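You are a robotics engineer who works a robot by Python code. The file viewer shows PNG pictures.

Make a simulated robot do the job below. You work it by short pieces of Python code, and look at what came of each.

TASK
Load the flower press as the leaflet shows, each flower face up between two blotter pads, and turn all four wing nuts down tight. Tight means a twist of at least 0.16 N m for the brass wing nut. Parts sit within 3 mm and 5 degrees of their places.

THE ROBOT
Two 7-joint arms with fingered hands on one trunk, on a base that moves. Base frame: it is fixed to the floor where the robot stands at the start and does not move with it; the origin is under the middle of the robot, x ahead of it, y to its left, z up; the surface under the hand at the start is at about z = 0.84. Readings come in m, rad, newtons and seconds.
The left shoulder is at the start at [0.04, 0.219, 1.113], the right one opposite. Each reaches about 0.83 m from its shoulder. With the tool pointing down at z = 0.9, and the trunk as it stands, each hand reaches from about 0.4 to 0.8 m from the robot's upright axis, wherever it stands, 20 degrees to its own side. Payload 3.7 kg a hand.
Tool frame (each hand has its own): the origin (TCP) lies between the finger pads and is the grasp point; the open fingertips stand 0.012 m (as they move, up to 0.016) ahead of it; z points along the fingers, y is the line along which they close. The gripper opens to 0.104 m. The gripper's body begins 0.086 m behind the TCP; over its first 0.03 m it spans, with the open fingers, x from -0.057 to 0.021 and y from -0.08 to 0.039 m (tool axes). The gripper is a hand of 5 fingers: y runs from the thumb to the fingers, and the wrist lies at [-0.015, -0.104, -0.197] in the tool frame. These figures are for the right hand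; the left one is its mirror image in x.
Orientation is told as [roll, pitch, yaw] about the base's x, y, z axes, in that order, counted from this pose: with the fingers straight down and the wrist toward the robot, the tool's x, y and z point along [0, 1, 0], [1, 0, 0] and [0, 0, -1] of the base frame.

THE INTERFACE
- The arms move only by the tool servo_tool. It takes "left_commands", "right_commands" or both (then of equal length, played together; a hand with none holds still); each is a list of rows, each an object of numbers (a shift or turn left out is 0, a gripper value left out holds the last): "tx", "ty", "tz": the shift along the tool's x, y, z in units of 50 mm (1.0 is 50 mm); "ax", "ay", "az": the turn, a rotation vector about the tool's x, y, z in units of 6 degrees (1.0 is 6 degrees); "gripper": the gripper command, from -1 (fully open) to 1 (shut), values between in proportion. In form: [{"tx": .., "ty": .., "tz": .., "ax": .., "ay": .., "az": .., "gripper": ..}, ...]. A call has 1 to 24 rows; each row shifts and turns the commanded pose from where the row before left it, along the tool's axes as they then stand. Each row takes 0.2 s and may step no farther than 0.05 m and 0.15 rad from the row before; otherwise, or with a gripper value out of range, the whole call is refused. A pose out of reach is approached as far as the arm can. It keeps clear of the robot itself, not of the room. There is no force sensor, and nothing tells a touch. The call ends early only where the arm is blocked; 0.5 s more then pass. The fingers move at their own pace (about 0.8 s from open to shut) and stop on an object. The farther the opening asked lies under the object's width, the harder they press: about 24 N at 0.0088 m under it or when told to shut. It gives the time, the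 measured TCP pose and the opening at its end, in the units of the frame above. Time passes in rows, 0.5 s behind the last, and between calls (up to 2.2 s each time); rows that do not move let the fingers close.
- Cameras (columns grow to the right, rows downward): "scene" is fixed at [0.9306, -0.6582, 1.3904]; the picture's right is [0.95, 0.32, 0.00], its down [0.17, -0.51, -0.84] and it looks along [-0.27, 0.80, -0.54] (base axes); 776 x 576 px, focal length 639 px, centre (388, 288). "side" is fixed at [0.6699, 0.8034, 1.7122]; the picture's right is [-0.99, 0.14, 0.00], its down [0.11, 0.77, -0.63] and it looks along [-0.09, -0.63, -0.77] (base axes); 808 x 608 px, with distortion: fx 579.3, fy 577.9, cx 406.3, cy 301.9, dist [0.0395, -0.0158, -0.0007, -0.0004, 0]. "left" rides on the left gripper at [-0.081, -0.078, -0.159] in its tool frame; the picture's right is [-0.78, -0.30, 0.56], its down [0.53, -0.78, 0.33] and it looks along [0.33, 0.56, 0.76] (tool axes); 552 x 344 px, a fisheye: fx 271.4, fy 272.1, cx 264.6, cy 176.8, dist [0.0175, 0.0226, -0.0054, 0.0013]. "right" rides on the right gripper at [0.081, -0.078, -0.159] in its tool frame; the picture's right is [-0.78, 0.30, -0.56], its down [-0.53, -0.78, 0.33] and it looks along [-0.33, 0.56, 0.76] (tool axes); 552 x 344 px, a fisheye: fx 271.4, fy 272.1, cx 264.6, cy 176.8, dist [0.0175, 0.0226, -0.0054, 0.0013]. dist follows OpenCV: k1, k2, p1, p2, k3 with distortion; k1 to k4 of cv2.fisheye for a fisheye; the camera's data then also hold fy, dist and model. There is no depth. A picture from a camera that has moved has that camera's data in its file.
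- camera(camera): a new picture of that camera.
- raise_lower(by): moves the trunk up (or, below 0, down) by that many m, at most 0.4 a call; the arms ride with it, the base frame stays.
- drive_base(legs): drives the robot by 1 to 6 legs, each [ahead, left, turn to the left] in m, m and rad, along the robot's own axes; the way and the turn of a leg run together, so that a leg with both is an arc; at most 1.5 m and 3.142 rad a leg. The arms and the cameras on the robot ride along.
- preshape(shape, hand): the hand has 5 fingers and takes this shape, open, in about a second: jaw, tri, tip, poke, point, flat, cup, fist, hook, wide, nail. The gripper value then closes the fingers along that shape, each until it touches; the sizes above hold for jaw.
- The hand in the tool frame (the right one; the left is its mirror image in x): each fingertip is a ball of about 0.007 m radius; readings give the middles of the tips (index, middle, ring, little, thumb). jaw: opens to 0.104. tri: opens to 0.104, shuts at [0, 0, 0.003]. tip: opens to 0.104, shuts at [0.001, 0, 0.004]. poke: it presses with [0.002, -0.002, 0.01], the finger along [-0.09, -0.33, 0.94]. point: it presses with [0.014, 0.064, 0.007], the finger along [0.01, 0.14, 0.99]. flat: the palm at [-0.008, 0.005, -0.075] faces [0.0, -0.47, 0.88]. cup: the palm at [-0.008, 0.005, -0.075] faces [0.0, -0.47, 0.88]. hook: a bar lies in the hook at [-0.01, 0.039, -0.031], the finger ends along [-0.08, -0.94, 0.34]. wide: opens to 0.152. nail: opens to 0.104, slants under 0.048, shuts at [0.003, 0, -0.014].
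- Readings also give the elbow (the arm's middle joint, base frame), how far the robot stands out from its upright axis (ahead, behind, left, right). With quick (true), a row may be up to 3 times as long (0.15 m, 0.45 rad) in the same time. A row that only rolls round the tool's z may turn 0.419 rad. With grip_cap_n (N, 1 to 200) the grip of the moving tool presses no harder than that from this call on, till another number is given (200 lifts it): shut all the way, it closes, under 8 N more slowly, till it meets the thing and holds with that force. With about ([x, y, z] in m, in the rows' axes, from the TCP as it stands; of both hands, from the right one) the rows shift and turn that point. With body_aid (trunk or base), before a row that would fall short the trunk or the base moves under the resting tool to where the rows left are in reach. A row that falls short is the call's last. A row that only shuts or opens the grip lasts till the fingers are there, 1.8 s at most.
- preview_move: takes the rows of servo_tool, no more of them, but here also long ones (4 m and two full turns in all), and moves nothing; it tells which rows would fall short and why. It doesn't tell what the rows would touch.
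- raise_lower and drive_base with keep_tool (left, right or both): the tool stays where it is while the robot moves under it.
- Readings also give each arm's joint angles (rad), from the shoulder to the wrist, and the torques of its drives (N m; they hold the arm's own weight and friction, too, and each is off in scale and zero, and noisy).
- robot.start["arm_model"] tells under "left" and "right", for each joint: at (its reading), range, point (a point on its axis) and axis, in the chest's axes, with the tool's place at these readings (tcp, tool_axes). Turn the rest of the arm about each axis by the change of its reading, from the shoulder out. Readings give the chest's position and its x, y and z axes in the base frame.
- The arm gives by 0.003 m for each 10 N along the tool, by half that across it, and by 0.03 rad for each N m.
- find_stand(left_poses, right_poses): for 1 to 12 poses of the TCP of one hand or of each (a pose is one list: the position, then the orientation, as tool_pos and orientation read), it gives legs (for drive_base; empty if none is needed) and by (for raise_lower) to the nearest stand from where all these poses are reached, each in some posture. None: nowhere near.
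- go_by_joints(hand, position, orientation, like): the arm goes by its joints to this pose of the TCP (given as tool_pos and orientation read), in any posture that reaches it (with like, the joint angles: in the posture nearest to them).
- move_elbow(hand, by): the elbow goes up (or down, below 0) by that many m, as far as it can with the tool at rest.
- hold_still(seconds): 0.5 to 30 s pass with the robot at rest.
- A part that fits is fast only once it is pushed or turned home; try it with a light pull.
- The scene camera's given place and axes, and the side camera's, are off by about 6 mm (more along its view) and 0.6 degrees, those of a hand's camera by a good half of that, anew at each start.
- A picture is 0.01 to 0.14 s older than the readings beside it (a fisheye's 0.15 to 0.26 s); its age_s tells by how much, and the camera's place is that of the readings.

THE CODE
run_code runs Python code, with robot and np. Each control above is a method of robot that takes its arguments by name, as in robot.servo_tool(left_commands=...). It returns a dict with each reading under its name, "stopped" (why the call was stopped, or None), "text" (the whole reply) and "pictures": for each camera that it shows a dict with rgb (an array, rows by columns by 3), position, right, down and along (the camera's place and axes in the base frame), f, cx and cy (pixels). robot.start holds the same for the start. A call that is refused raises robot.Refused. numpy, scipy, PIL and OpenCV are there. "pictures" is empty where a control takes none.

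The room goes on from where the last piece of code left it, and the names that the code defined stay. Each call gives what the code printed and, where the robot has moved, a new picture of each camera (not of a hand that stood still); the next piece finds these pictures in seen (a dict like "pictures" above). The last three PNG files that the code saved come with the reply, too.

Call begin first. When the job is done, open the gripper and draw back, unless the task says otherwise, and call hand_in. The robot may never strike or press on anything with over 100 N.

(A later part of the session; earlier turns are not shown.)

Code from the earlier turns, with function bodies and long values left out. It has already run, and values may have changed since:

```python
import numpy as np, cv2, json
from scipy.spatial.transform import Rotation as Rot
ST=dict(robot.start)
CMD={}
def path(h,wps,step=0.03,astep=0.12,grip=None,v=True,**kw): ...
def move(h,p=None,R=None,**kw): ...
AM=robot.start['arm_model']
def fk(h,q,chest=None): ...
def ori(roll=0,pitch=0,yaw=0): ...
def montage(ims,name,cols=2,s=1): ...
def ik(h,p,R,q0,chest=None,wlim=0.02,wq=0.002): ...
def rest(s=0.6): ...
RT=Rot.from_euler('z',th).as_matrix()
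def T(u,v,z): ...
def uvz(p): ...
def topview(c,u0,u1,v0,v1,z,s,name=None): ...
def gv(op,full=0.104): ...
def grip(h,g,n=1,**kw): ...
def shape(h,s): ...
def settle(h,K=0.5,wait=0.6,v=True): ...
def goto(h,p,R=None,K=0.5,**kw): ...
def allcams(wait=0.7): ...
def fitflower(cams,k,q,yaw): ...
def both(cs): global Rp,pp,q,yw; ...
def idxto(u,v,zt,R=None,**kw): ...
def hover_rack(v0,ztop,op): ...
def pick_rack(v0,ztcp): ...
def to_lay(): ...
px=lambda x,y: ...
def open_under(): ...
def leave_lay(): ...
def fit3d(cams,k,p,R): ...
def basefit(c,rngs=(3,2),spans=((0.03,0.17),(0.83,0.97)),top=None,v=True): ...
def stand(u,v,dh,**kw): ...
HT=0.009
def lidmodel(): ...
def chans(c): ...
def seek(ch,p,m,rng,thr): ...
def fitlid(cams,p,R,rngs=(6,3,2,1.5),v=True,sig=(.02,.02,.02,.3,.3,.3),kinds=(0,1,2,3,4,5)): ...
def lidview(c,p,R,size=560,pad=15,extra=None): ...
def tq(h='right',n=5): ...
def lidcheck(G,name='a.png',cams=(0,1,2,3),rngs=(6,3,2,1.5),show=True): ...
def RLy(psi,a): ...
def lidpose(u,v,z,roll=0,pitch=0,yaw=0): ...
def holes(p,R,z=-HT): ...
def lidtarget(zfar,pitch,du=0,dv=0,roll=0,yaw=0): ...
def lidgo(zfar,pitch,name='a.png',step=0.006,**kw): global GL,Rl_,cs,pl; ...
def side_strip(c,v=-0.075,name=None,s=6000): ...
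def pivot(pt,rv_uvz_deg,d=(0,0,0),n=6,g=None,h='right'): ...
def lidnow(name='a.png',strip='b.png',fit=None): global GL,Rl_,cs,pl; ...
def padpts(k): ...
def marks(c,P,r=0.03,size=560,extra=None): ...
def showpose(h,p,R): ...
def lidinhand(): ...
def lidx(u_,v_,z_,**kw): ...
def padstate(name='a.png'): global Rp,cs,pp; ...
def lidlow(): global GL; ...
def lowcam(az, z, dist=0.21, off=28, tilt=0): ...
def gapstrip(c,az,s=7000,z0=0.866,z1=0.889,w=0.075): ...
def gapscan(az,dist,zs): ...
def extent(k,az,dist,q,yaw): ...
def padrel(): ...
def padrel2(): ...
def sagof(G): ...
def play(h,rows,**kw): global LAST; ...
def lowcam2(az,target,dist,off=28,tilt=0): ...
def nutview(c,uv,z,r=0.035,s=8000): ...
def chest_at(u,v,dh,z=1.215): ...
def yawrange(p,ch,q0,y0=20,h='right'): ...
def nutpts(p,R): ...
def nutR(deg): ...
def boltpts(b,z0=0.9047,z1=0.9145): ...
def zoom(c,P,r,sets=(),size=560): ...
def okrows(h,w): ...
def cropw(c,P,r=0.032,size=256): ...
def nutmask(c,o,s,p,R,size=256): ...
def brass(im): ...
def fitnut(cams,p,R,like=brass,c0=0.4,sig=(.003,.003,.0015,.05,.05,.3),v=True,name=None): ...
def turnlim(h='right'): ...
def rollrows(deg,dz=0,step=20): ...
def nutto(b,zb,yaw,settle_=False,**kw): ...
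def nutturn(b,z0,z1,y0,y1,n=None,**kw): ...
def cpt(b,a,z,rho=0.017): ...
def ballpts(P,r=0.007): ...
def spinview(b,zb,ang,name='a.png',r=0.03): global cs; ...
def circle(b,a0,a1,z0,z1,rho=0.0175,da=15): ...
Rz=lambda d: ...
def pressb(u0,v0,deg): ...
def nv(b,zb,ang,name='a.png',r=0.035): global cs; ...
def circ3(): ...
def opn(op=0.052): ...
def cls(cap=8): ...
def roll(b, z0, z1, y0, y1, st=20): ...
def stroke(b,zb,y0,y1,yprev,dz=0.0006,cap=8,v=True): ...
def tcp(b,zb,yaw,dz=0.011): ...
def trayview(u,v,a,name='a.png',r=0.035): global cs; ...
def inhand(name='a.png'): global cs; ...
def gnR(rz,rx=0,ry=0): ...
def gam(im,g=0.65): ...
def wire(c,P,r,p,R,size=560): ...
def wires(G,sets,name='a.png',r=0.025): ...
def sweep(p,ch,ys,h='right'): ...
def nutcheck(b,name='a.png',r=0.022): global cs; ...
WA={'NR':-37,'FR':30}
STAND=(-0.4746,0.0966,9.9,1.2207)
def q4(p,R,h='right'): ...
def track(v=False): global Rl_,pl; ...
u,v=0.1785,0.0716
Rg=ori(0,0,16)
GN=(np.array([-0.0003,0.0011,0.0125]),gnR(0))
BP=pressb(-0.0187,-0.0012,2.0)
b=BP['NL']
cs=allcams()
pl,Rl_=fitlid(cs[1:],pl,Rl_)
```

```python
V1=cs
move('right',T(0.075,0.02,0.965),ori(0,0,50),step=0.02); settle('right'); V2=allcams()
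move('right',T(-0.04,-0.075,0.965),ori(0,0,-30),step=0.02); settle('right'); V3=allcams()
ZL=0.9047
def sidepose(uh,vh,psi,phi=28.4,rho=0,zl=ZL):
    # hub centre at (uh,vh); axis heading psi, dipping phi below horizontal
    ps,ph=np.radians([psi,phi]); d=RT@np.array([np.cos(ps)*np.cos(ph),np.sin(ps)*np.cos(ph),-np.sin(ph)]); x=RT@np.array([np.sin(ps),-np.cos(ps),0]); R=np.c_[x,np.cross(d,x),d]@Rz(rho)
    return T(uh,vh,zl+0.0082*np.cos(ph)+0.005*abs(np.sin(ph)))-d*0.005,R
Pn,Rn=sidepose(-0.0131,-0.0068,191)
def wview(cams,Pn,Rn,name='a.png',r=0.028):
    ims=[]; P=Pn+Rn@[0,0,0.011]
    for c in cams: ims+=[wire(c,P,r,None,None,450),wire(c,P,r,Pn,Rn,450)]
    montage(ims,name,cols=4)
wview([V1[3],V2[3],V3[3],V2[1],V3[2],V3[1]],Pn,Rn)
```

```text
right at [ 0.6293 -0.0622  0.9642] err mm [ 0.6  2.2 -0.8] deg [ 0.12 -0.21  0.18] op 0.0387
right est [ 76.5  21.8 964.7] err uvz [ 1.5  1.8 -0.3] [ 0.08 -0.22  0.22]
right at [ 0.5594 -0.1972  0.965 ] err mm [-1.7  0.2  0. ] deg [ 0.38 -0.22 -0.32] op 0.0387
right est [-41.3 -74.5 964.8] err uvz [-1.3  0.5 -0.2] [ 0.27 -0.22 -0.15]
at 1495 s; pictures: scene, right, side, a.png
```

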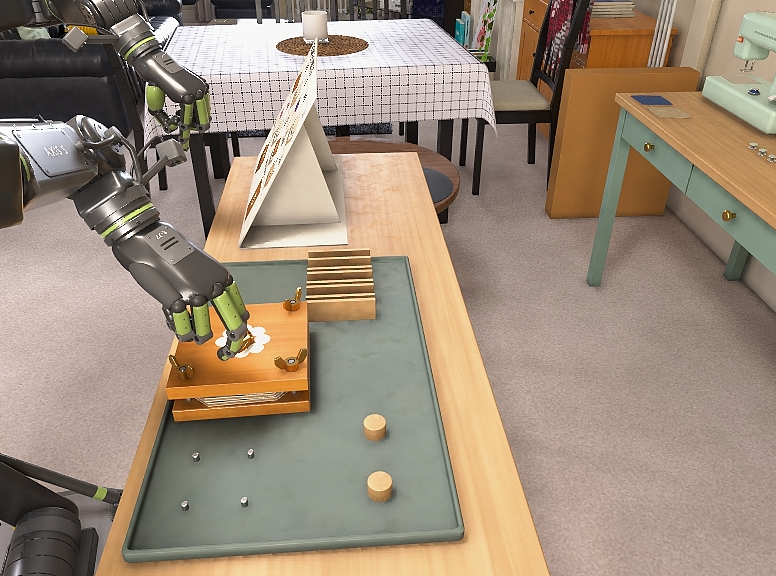

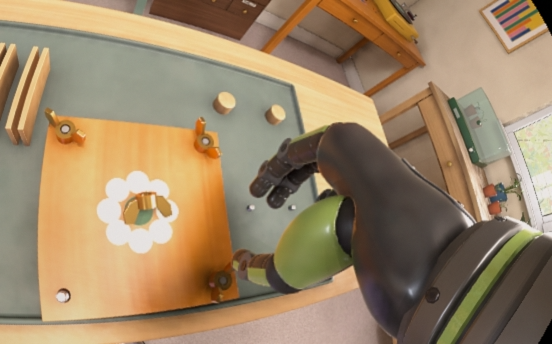

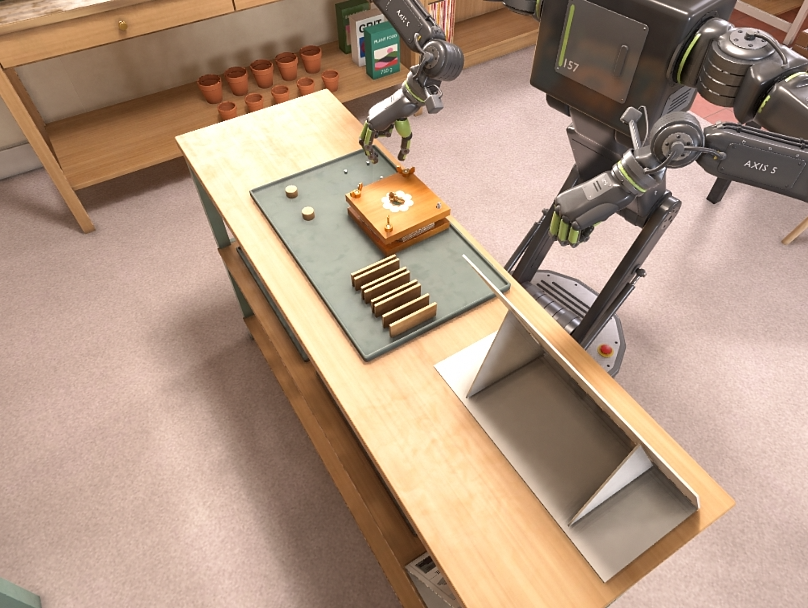

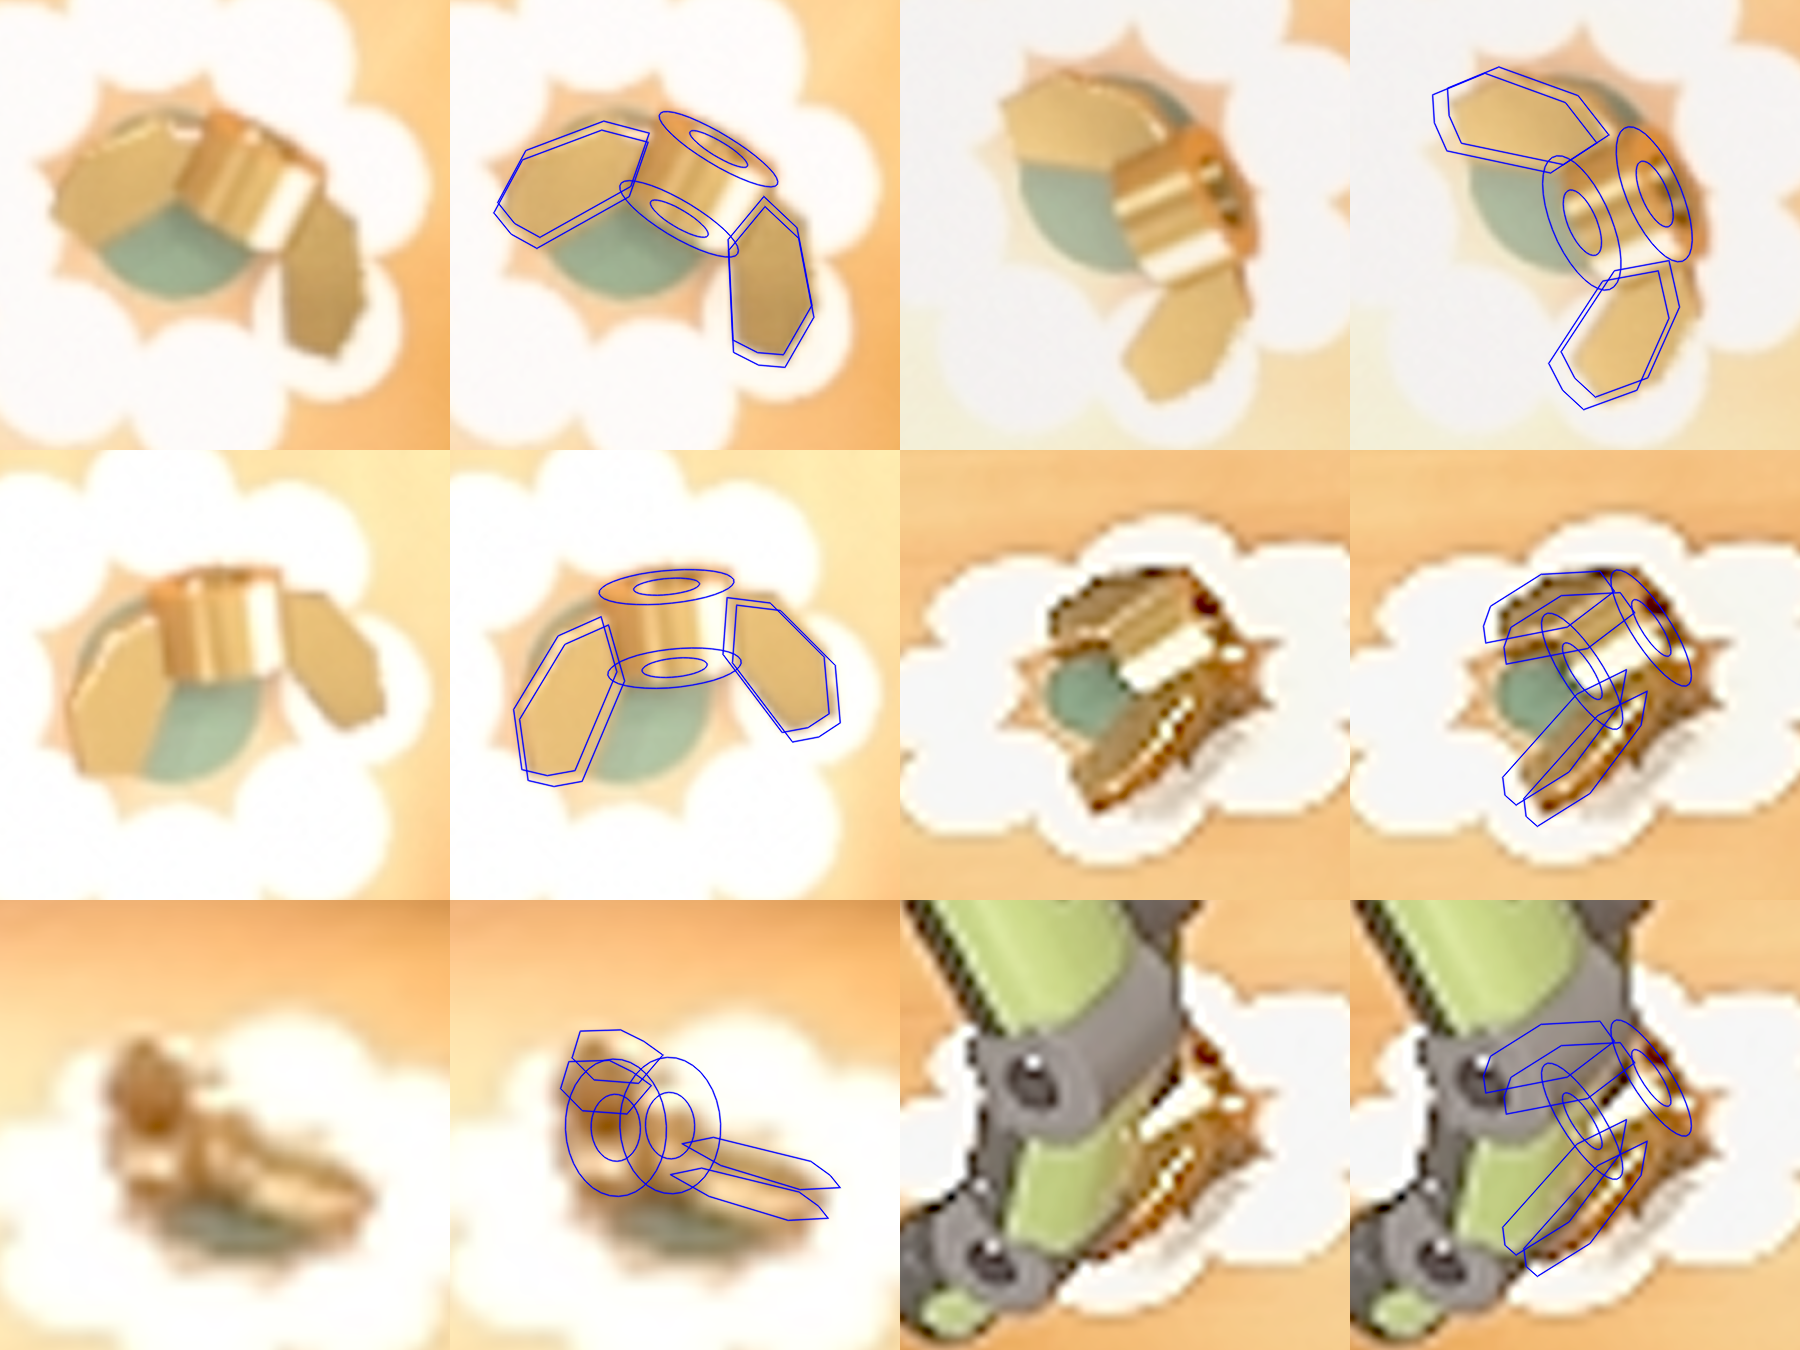

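```python
Ry=lambda d:Rot.from_euler('y',np.radians(d)).as_matrix()
Pn,Rn=sidepose(-0.0124,-0.0068,190)
PK=T(-0.0204,-0.0082,0.912)
def chain(wps,h='right'):
    q=np.array(ST[h+'_joint angles']); p,R=CMD[h]; ch=chest_at(*STAND)
    for p1,R1 in wps:
        rv=Rot.from_matrix(R.T@R1).as_rotvec(); n=int(max(1,np.linalg.norm(rv)/0.25)); em=0
        for k in range(1,n+1): q,e,a=ik(h,p+(p1-p)*k/n,R@Rot.from_rotvec(rv*k/n).as_matrix(),q,ch); em=max(em,e)
        p,R=p1,R1; pts=fk(h,q,ch)[2]; print(q.round(2),round(em,4),'elbow',uvz(pts[3]).round(3),'wrist',uvz(pts[5]).round(3))
print(np.array(AM['right']['range']).T)
PED1=np.array([0.141,-0.115]); PED2=np.array([0.141,-0.203])
chain([(PK+[0,0,0.06],ori(0,0,30)),(PK+[0,0,0.06],ori(0,0,100)),(PK,ori(0,0,100)@Ry(-45)),(PK+[0,0,0.06],ori(0,0,100)),(T(*PED1,0.95),ori(0,0,0)),(T(*PED1,0.882),ori(0,0,-20)@Ry(55)),(T(*PED2,0.882),ori(0,0,0)@Ry(55)),(T(*PED2,0.882),ori(0,0,20)@Ry(60))])
move('right',T(0.06,-0.17,0.96),ori(0,0,-60),step=0.02)
shape('right','tip'); grip('right',gv(0.04)); rest(0.8); print(np.array(ST['right_fingertips']))
cs=allcams(); pt,Rt=cs[3]['te']
G3=np.array([[x,y,z] for x in(-0.04,-0.02,0,0.02) for y in(0.03,) for z in(0,-0.02,-0.04)])
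montage([zoom(c,pt+Rt@[-0.01,0,-0.03],0.07,[pt+G3@Rt.T,pt+np.array(ST['right_fingertips'])@Rt.T]) for c in cs[1:]],'a.png',cols=3)
```

```text
[[-1.1519 -0.4014 -2.5656  0.0349 -2.8623 -2.0071 -3.002 ]
 [ 2.9671  2.5656  2.5656  2.5133  2.8623  2.0071  3.002 ]]
[ 1.15  1.08 -1.29  2.25  0.88 -1.18  0.88] 0.0 elbow [-0.197 -0.351  1.159] wrist [-0.103 -0.073  1.169]
[ 1.11  0.97 -1.13  1.8   1.82 -1.24 -0.88] 0.0 elbow [-0.178 -0.33   1.143] wrist [ 0.012 -0.108  1.169]
[ 0.39  1.16 -0.84  2.21  0.88 -0.52 -0.86] 0.0 elbow [-0.282 -0.381  1.097] wrist [-0.129 -0.133  1.062]
[ 1.1   0.97 -1.12  1.8   1.82 -1.24 -0.87] 0.0 elbow [-0.178 -0.33   1.143] wrist [ 0.012 -0.108  1.169]
[ 1.14  0.98 -1.22  1.67  0.84 -1.16  0.93] 0.0 elbow [-0.177 -0.331  1.149] wrist [ 0.037 -0.13   1.147]
[ 0.28  0.94 -0.51  1.54  1.08 -0.32  1.05] 0.0 elbow [-0.282 -0.347  1.04 ] wrist [-0.015 -0.239  0.983]
[ 0.42  0.67  0.11  0.97  1.6  -1.14 -0.18] 0.0 elbow [-0.243 -0.287  1.005] wrist [ 0.037 -0.373  0.983]
[ 0.97  0.65 -0.23  0.14  1.73 -1.49 -0.71] 0.0097 elbow [-0.146 -0.261  1.094] wrist [ 0.086 -0.397  0.977]
right at [ 0.6923 -0.2439  0.9595] err mm [ 1.6  0.7 -0.5] deg [0.07 0.09 0.  ] op 0.0387
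tip 0.0987 [ 0.0019  0.0597  0.0021 -0.0105 -0.0036 -0.0454 -0.0253 -0.0069 -0.0541 -0.0357 -0.0083 -0.0614  0.0002 -0.0589  0.002 ]
opening 0.0396 [ 0.0002  0.0264  0.0035 -0.0095 -0.0043 -0.0466 -0.0253 -0.0069 -0.0541 -0.0357 -0.0083 -0.0614 -0.0002 -0.0279  0.0031]
[[ 0.0002  0.0264  0.0035]
 [-0.0095 -0.0043 -0.0466]
 [-0.0253 -0.0069 -0.0541]
 [-0.0357 -0.0083 -0.0614]
 [-0.0002 -0.0279  0.0031]]
at 1501 s; pictures: scene, right, side, a.png
```

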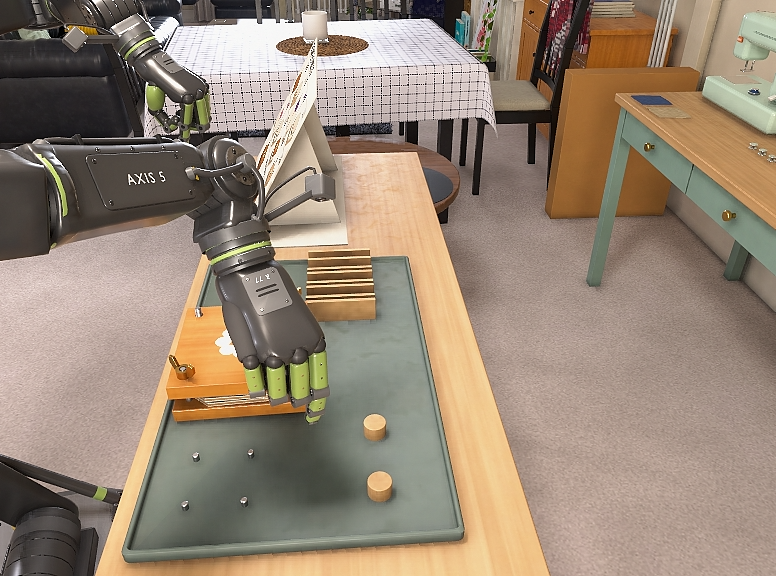

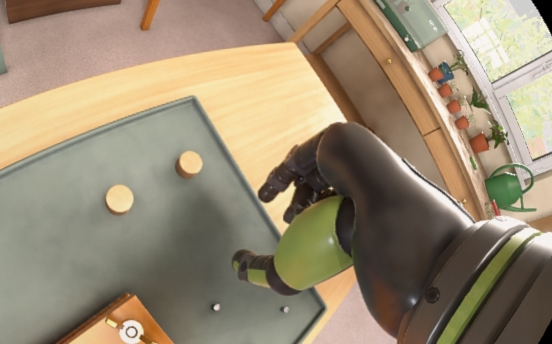

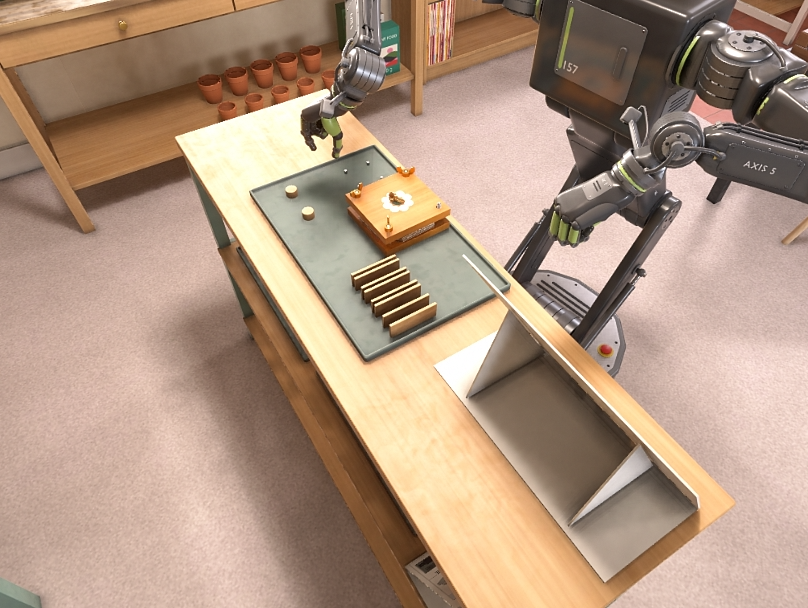

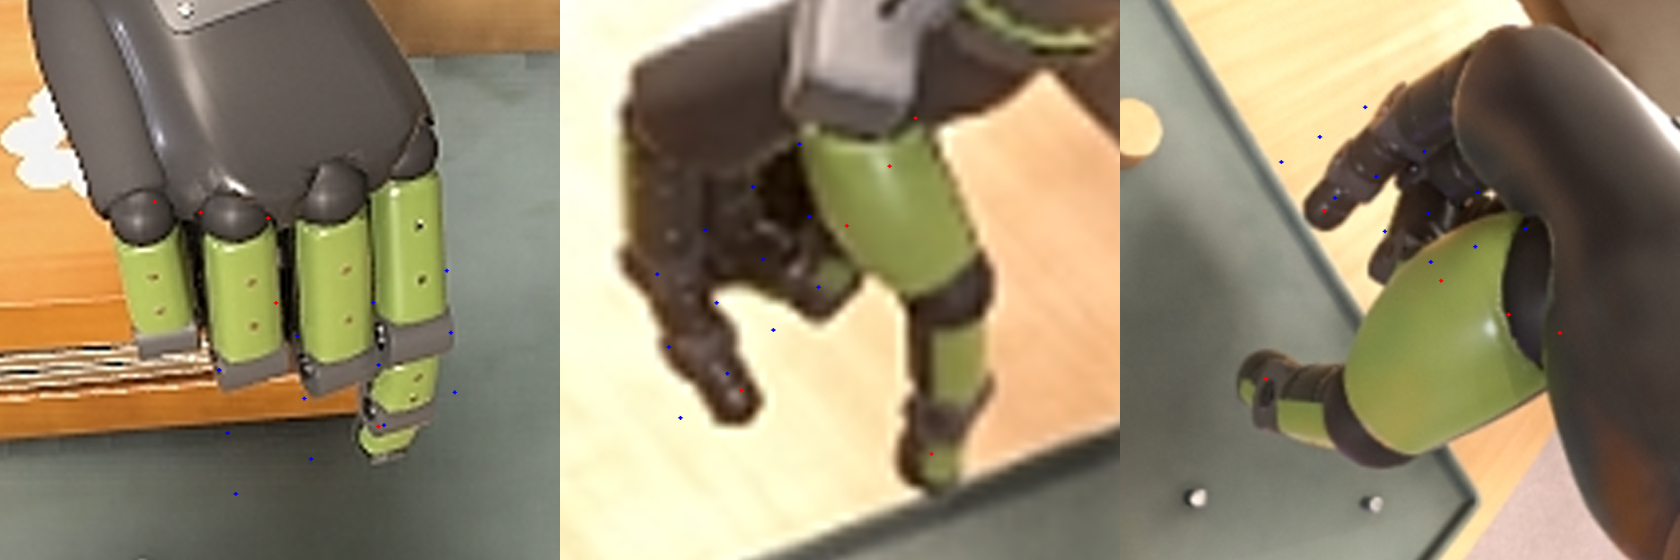

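```python
PT=np.array([0.0,-0.0007,0.0034]); RK=ori(0,0,100)@Ry(-47)
grip('right',gv(0.05))
w=[(T(0.0,-0.05,0.975),ori(0,0,20)),(PK+[0,0,0.06],ori(0,0,100)),(PK+[0,0,0.05]-RK@PT,RK),(PK-RK@PT,RK)]
def pinchview(P,name='a.png',r=0.06):
    global cs
    cs=allcams(); pt,Rt=cs[3]['te']; tp=pt+np.array(ST['right_fingertips'])[[0,4]]@Rt.T
    print('tips',(uvz(tp)*1e3).round(1).tolist(),'mid err',((uvz(tp.mean(0))-uvz(P))*1e3).round(1),'op',ST['right_opening'])
    montage([gam(zoom(c,P,r,[nutpts(Pn,Rn),tp]),0.85) for c in cs],name)
if okrows('right',w):
    path('right',w[:3],step=0.02); settle('right',0.7); goto('right',PK+[0,0,0.018]-RK@PT,RK,step=0.01); pinchview(PK,r=0.09)
```

```text
opening 0.0484 [ 0.0005  0.0324  0.0039 -0.0095 -0.0043 -0.0466 -0.0253 -0.0069 -0.0541 -0.0357 -0.0083 -0.0614 -0.0001 -0.0314  0.0028]
right at [ 0.5512 -0.1296  0.963 ] err mm [ 1.2 -0.5 -1.3] deg [-0.07  0.32  0.09] op 0.0485
right est [-21.6  -8.4 963.4] err uvz [ 1.4 -0.5 -0.9] [-0.03  0.27  0.24]
right est [-23.9  -8.5 932.6] err uvz [-0.9 -0.5  0.3] [-0.04 -0.16 -0.32]
tips [[-26.9, 23.9, 929.5], [-15.9, -40.1, 931.6]] mid err [-1.   0.1 18.5] op 0.0485
at 1512 s; pictures: scene, right, side, a.png
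```

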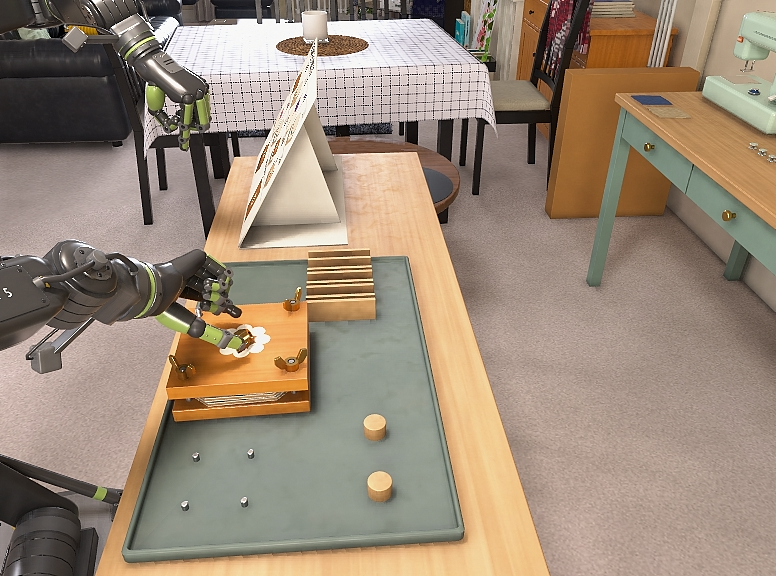

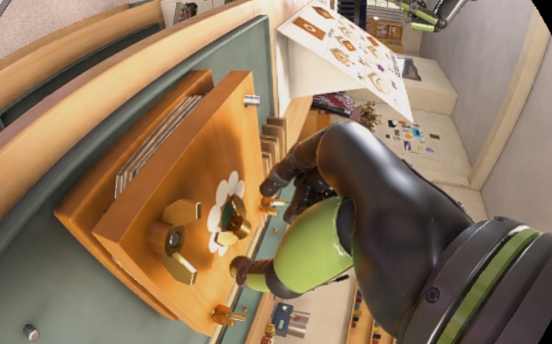

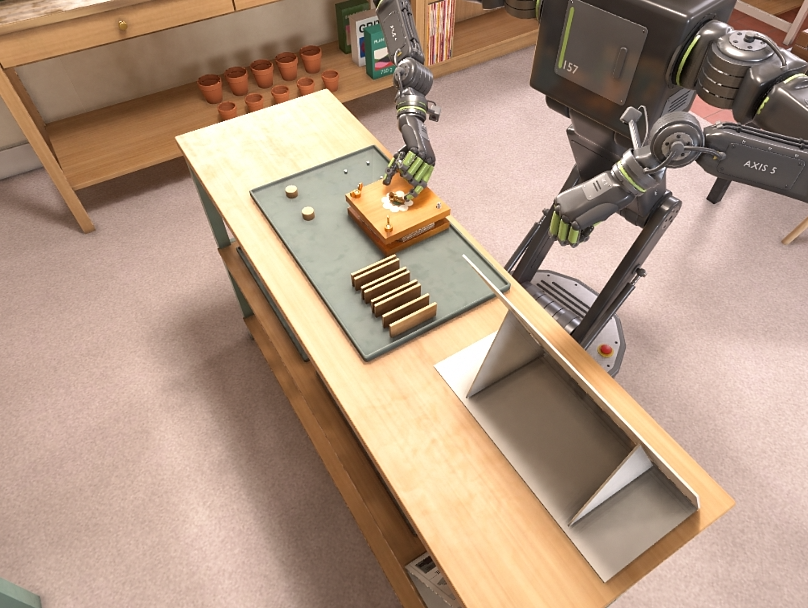

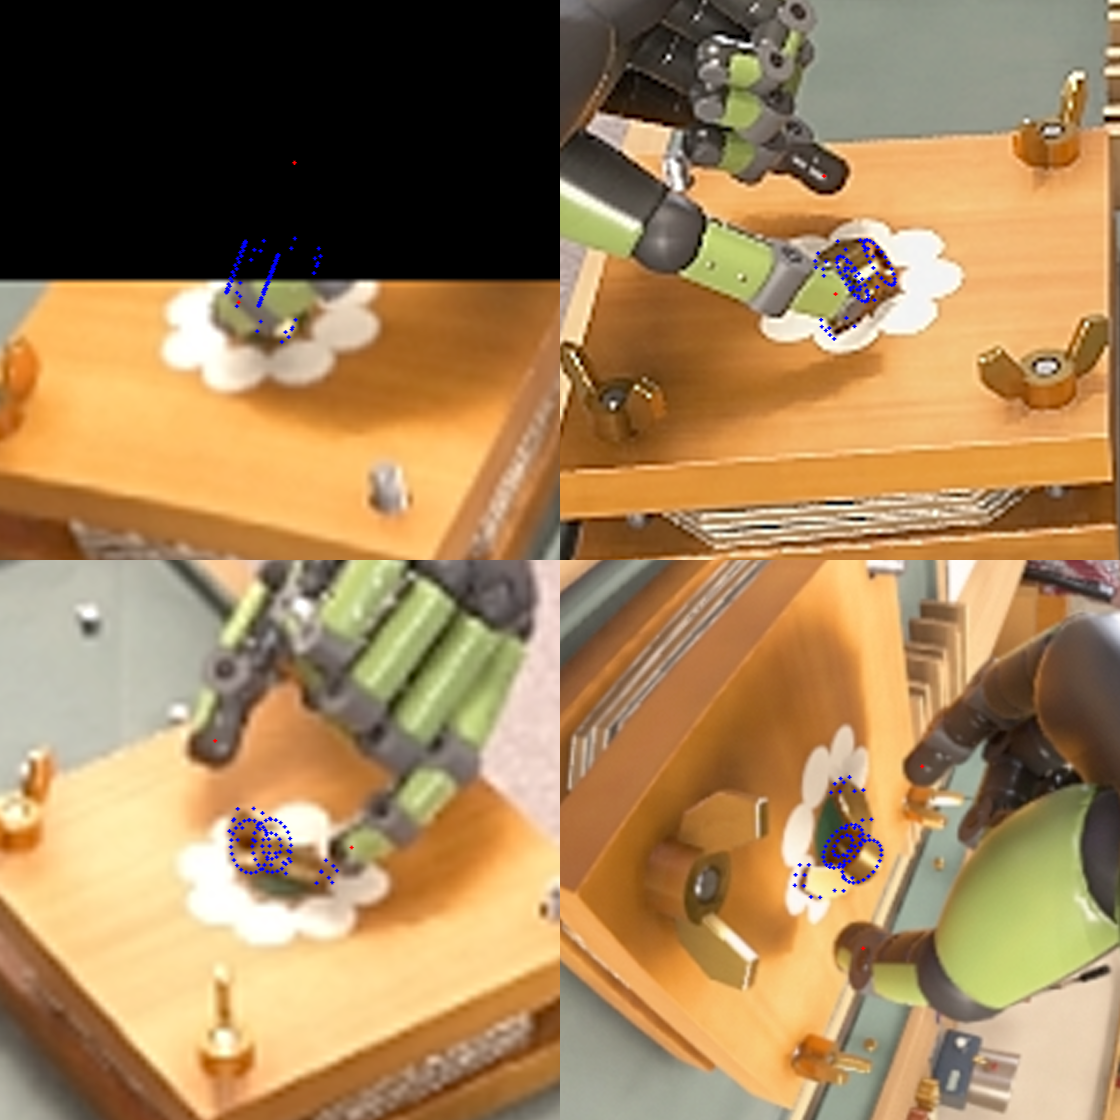

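```python
ax=RT@np.array([np.cos(np.radians(10)),np.sin(np.radians(10)),0]); RK=Rot.from_rotvec(ax*np.radians(1.2)).as_matrix()@RK
grip('right',gv(0.047))
goto('right',PK+[0,0,0.008]-RK@PT,RK,step=0.005); goto('right',PK+[0,0,0.002]-RK@PT,RK,step=0.003); pinchview(PK,r=0.042)
```

```text
opening 0.0469 [ 0.0004  0.032   0.0049 -0.0095 -0.0043 -0.0466 -0.0253 -0.0069 -0.0541 -0.0357 -0.0083 -0.0614  0.0003 -0.0309  0.0034]
right est [-23.1  -7.5 921.6] err uvz [-0.1  0.5 -0.7] [-0.03 -0.11 -0.02]
right est [-23.8  -8.4 916.8] err uvz [-0.9 -0.4  0.5] [-0.05 -0.15 -0.01]
tips [[-25.8, 22.2, 914.8], [-15.8, -39.8, 914.2]] mid err [-0.4 -0.6  2.5] op 0.0469
at 1519 s; pictures: scene, right, side, a.png
```

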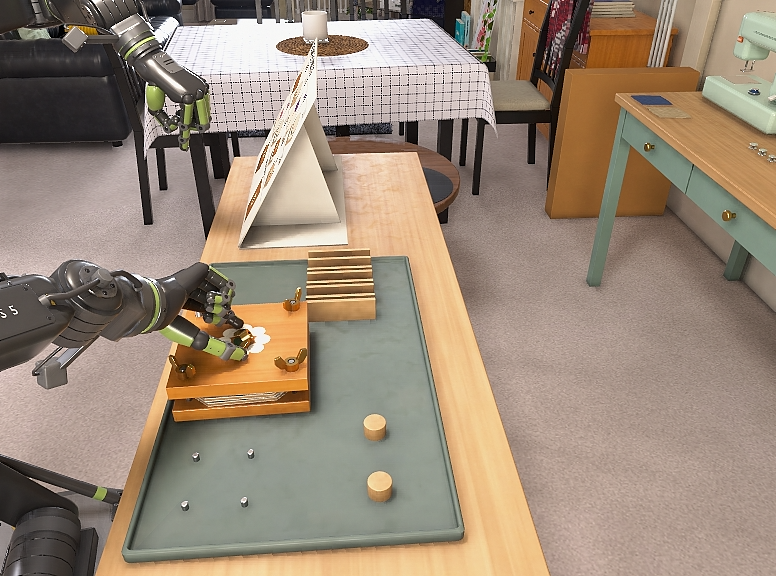

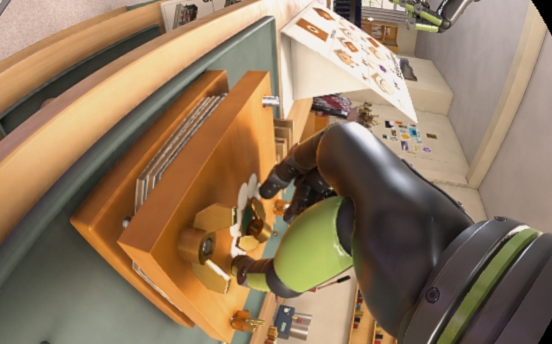

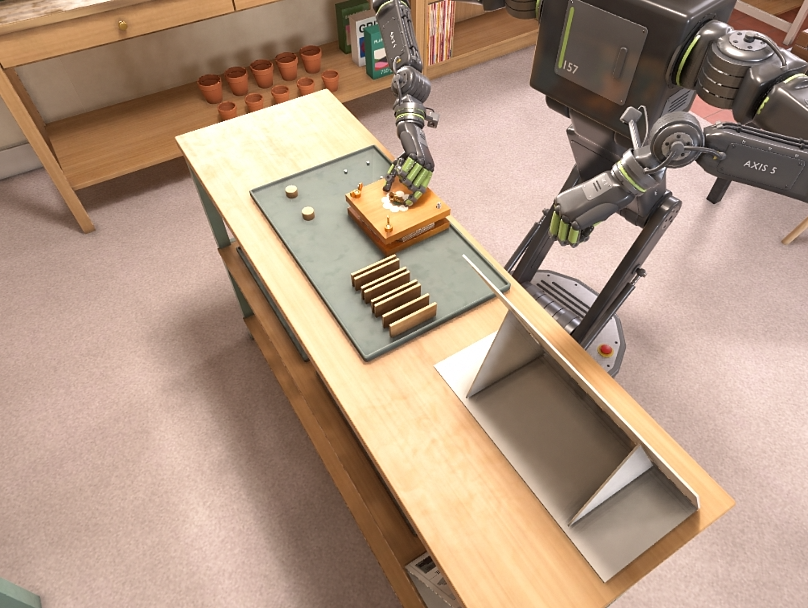

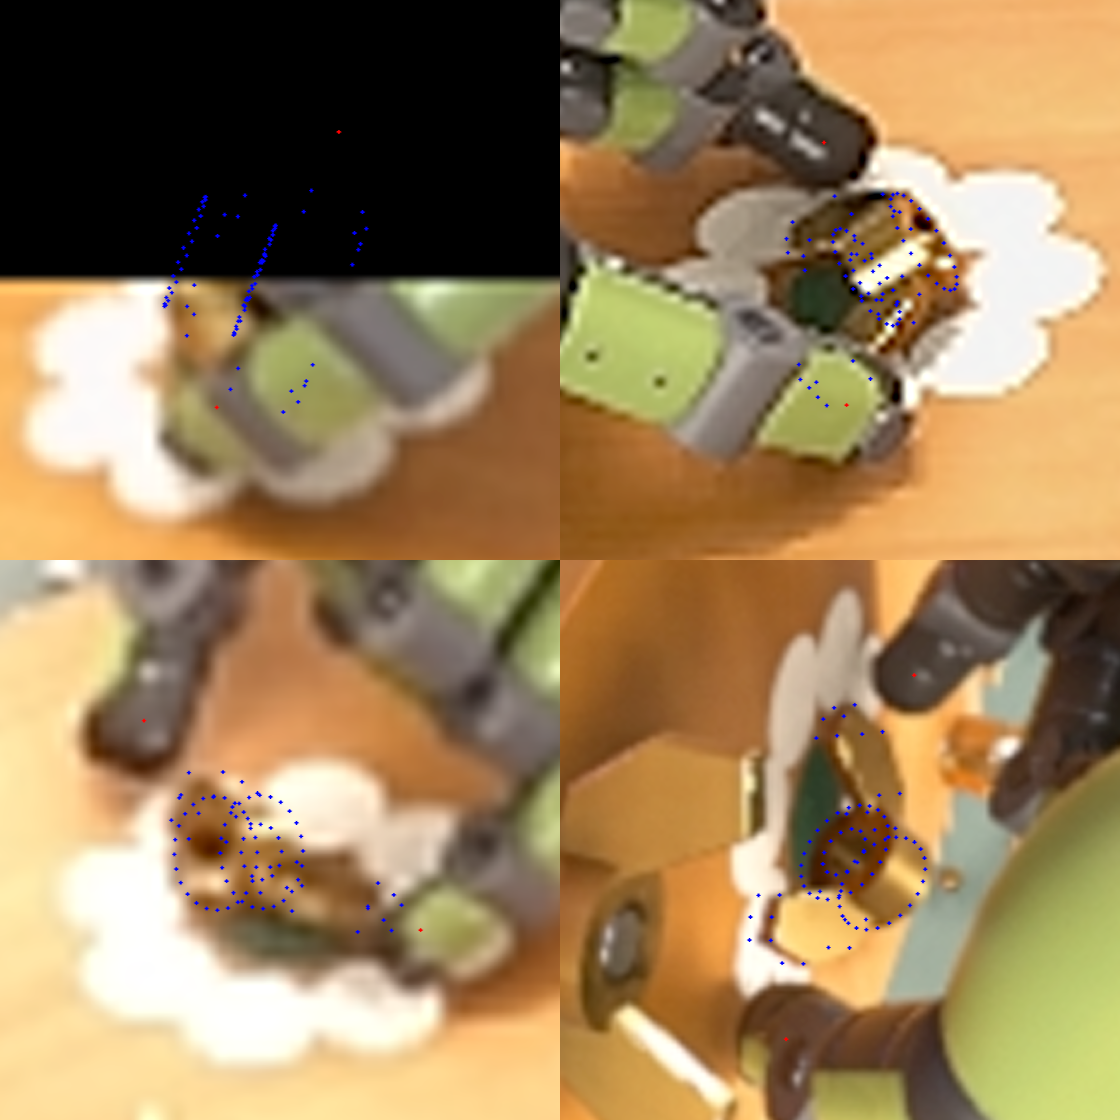

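```python
p3,R3=fitlid([cs[3]],pl,Rl_,rngs=(5,3,2,1.5),sig=(.0007,.002,.004,.003,.003,.01))
p4,R4=fitlid([cs[3]],pl,Rl_,rngs=(5,3,2,1.5),sig=(.0007,.002,.004,.003,.003,.01),kinds=(0,1,2))
print(HT)
a_=np.radians(np.arange(0,360,10)); pt,Rt=cs[3]['te']; tp=pt+np.array(ST['right_fingertips'])[[0,4]]@Rt.T
def balls(c,tp,r=0.007):
    o=[]
    for t in tp:
        d=t-c['position']; d/=np.linalg.norm(d); e1=np.cross(d,[0,0,1]); e1/=np.linalg.norm(e1); e2=np.cross(d,e1); o.append(t+r*(np.cos(a_)[:,None]*e1+np.sin(a_)[:,None]*e2))
    return np.concatenate(o)
ims=[]
for dz in(0,0.001,0.002):
    im=wire(cs[3],PK,0.04,Pn+[0,0,dz],Rn,600); ims.append(im)
ims.append(gam(zoom(cs[3],PK,0.04,[balls(cs[3],tp)],600))); ims.append(gam(zoom(cs[1],PK,0.04,[balls(cs[1],tp)],600))); ims.append(lidview(cs[3],p3,R3,600))
montage(ims,'a.png',cols=3)
```

```text
lid centre [-18.1  -1.1 896.5] rpy [-0.25  0.06  1.47] n [0.001 0.004 1.   ] med 0.5 [96]
lid centre [-15.9   0.2 895.7] rpy [-0.16  0.19  1.7 ] n [0.003 0.003 1.   ] med 0.5 [53]
0.009
at 1519 s; pictures: a.png
```

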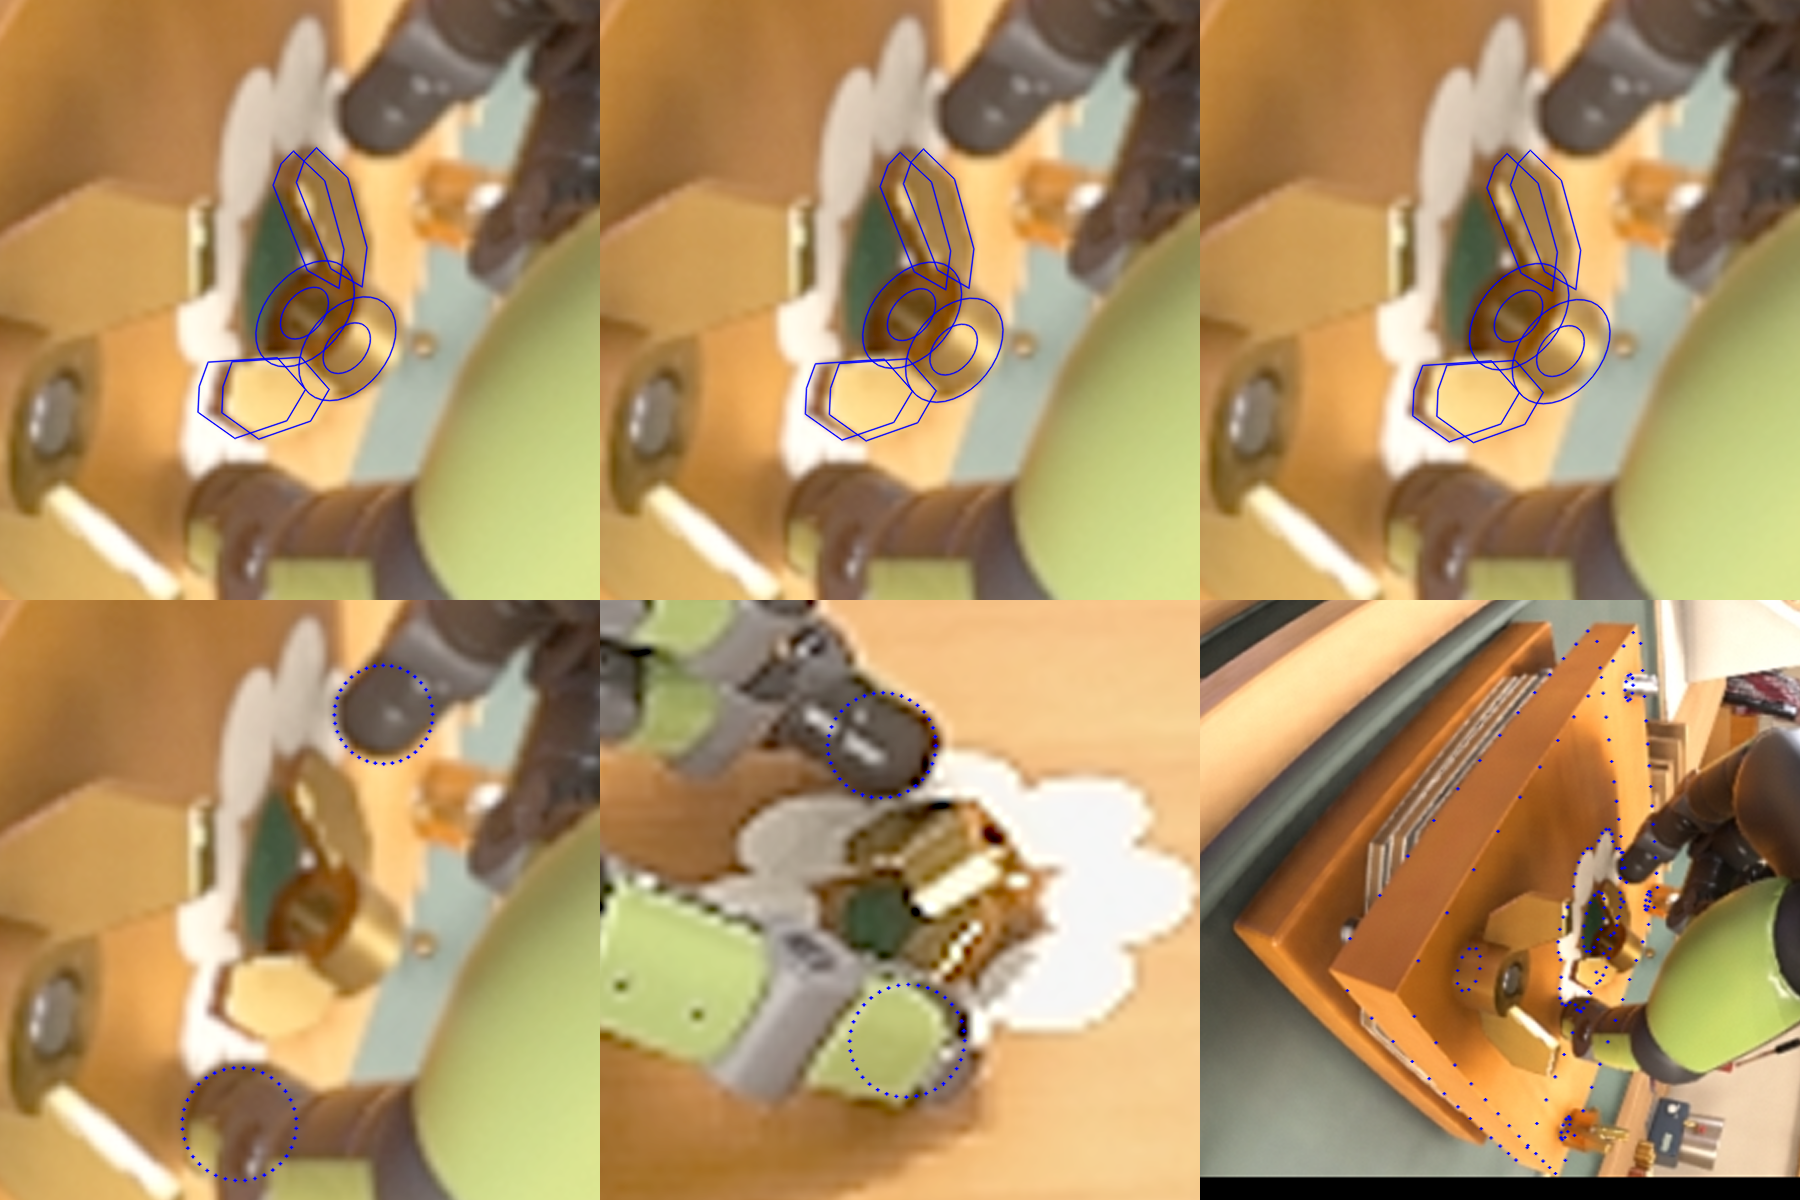

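```python
PK2=T(-0.0197,-0.0079,0.9127); Pn=Pn+[0,0,0.001]
move('right',PK2-RK@PT,RK,step=0.001); settle('right',0)
cls(6); rest(0.8); print(ST['right_opening'],np.array(ST['right_fingertips'])[[0,4]],ST['right_joint torques']); pinchview(PK2,r=0.042)
```

```text
right at [ 0.551  -0.1289  0.9146] err mm [ 0.4 -0.3 -0.4] deg [ 0.04 -0.16 -0.03] op 0.0469
right est [-22.8  -8.2 915.5] err uvz [-0.5 -0.5  0.4] [-0.17 -0.16  0.02]
0.0336 [[ 0.      0.0231  0.0041]
 [-0.0008 -0.0275  0.003 ]] [8.21, 2.13, 4.03, 3.11, 0.19, 0.49, 0.14]
tips [[-23.5, 14.9, 912.8], [-15.0, -35.0, 913.2]] mid err [ 0.4 -2.1  0.3] op 0.0336
at 1523 s; pictures: scene, right, side, a.png
```

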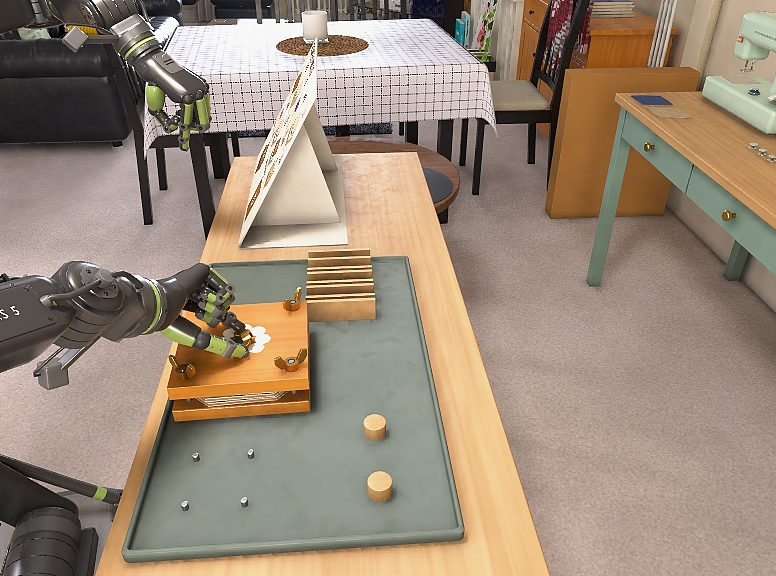

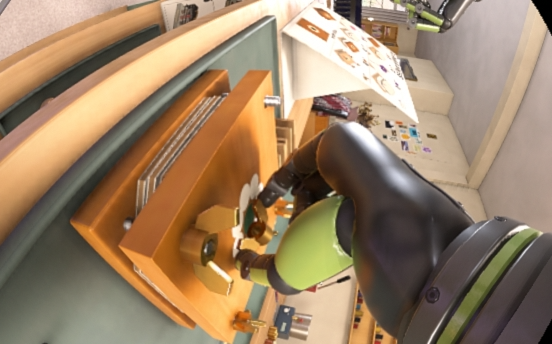

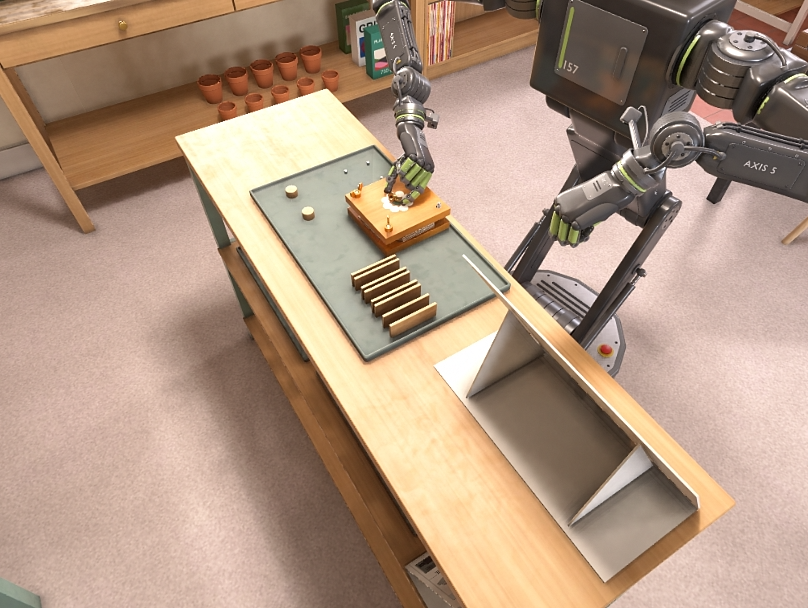

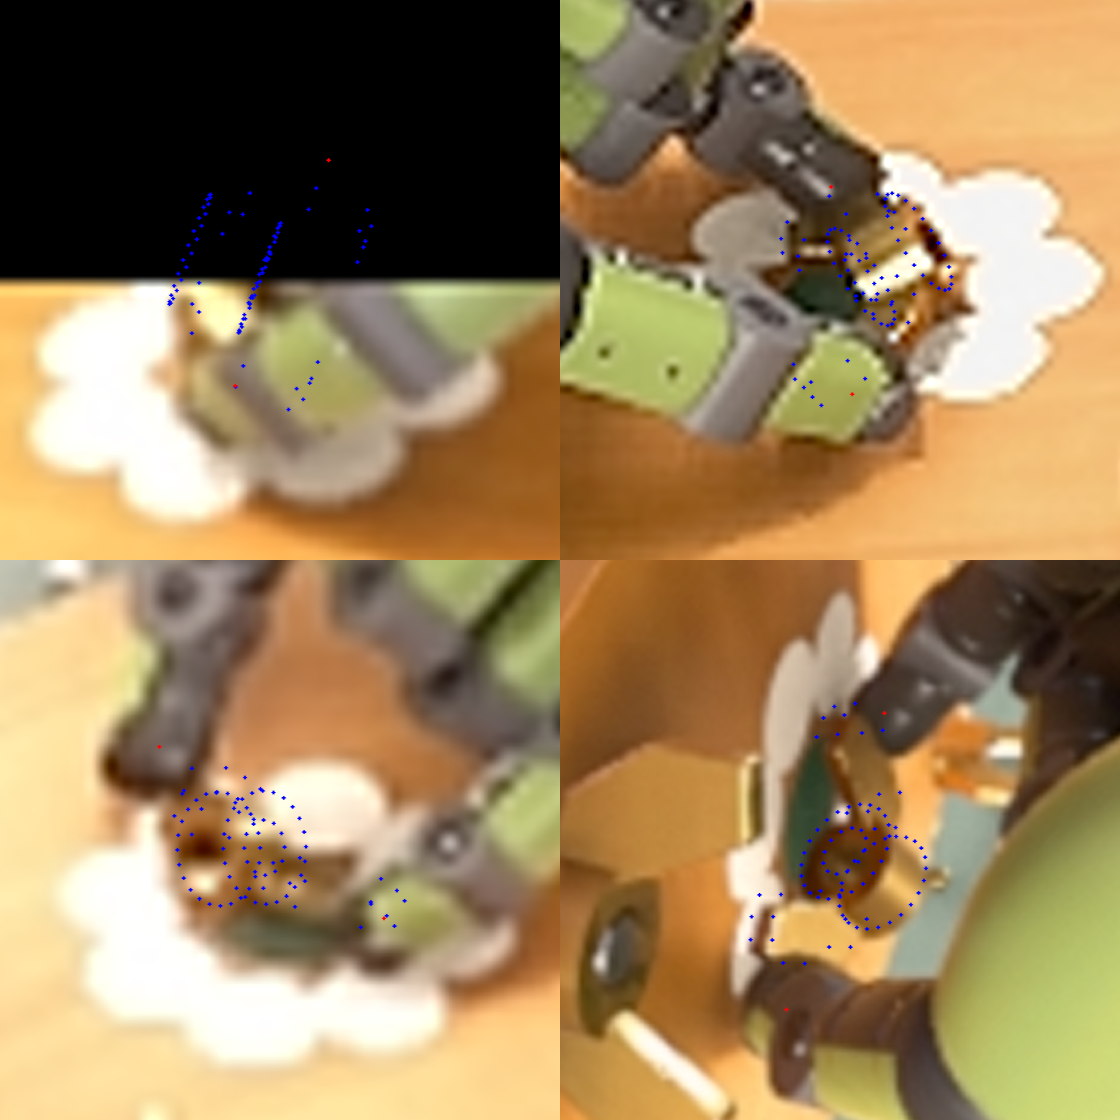

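```python
pt0,Rt0=cs[3]['te']; Pn=Pn+RT@np.array([0.0005,-0.0015,0]); GW=(Rt0.T@(Pn-pt0),Rt0.T@Rn)
move('right',PK2+[0,0,0.005]-RK@PT,RK,step=0.0025); c1=allcams(); o1=ST['right_opening']; rest(3); c2=allcams(); print(o1,ST['right_opening'],np.array(ST['right_fingertips'])[[0,4]])
wires(GW,[(c1,3),(c2,3),(c1,1),(c2,1)],r=0.035)
```

```text
right at [ 0.5503 -0.1299  0.9191] err mm [-0.3 -1.3 -0.9] deg [-0.07 -0.09 -0.03] op 0.0287
0.0261 0.0262 [[ 0.0009  0.0187  0.0042]
 [-0.0011 -0.0227  0.0036]]
at 1528 s; pictures: scene, right, side, a.png
```

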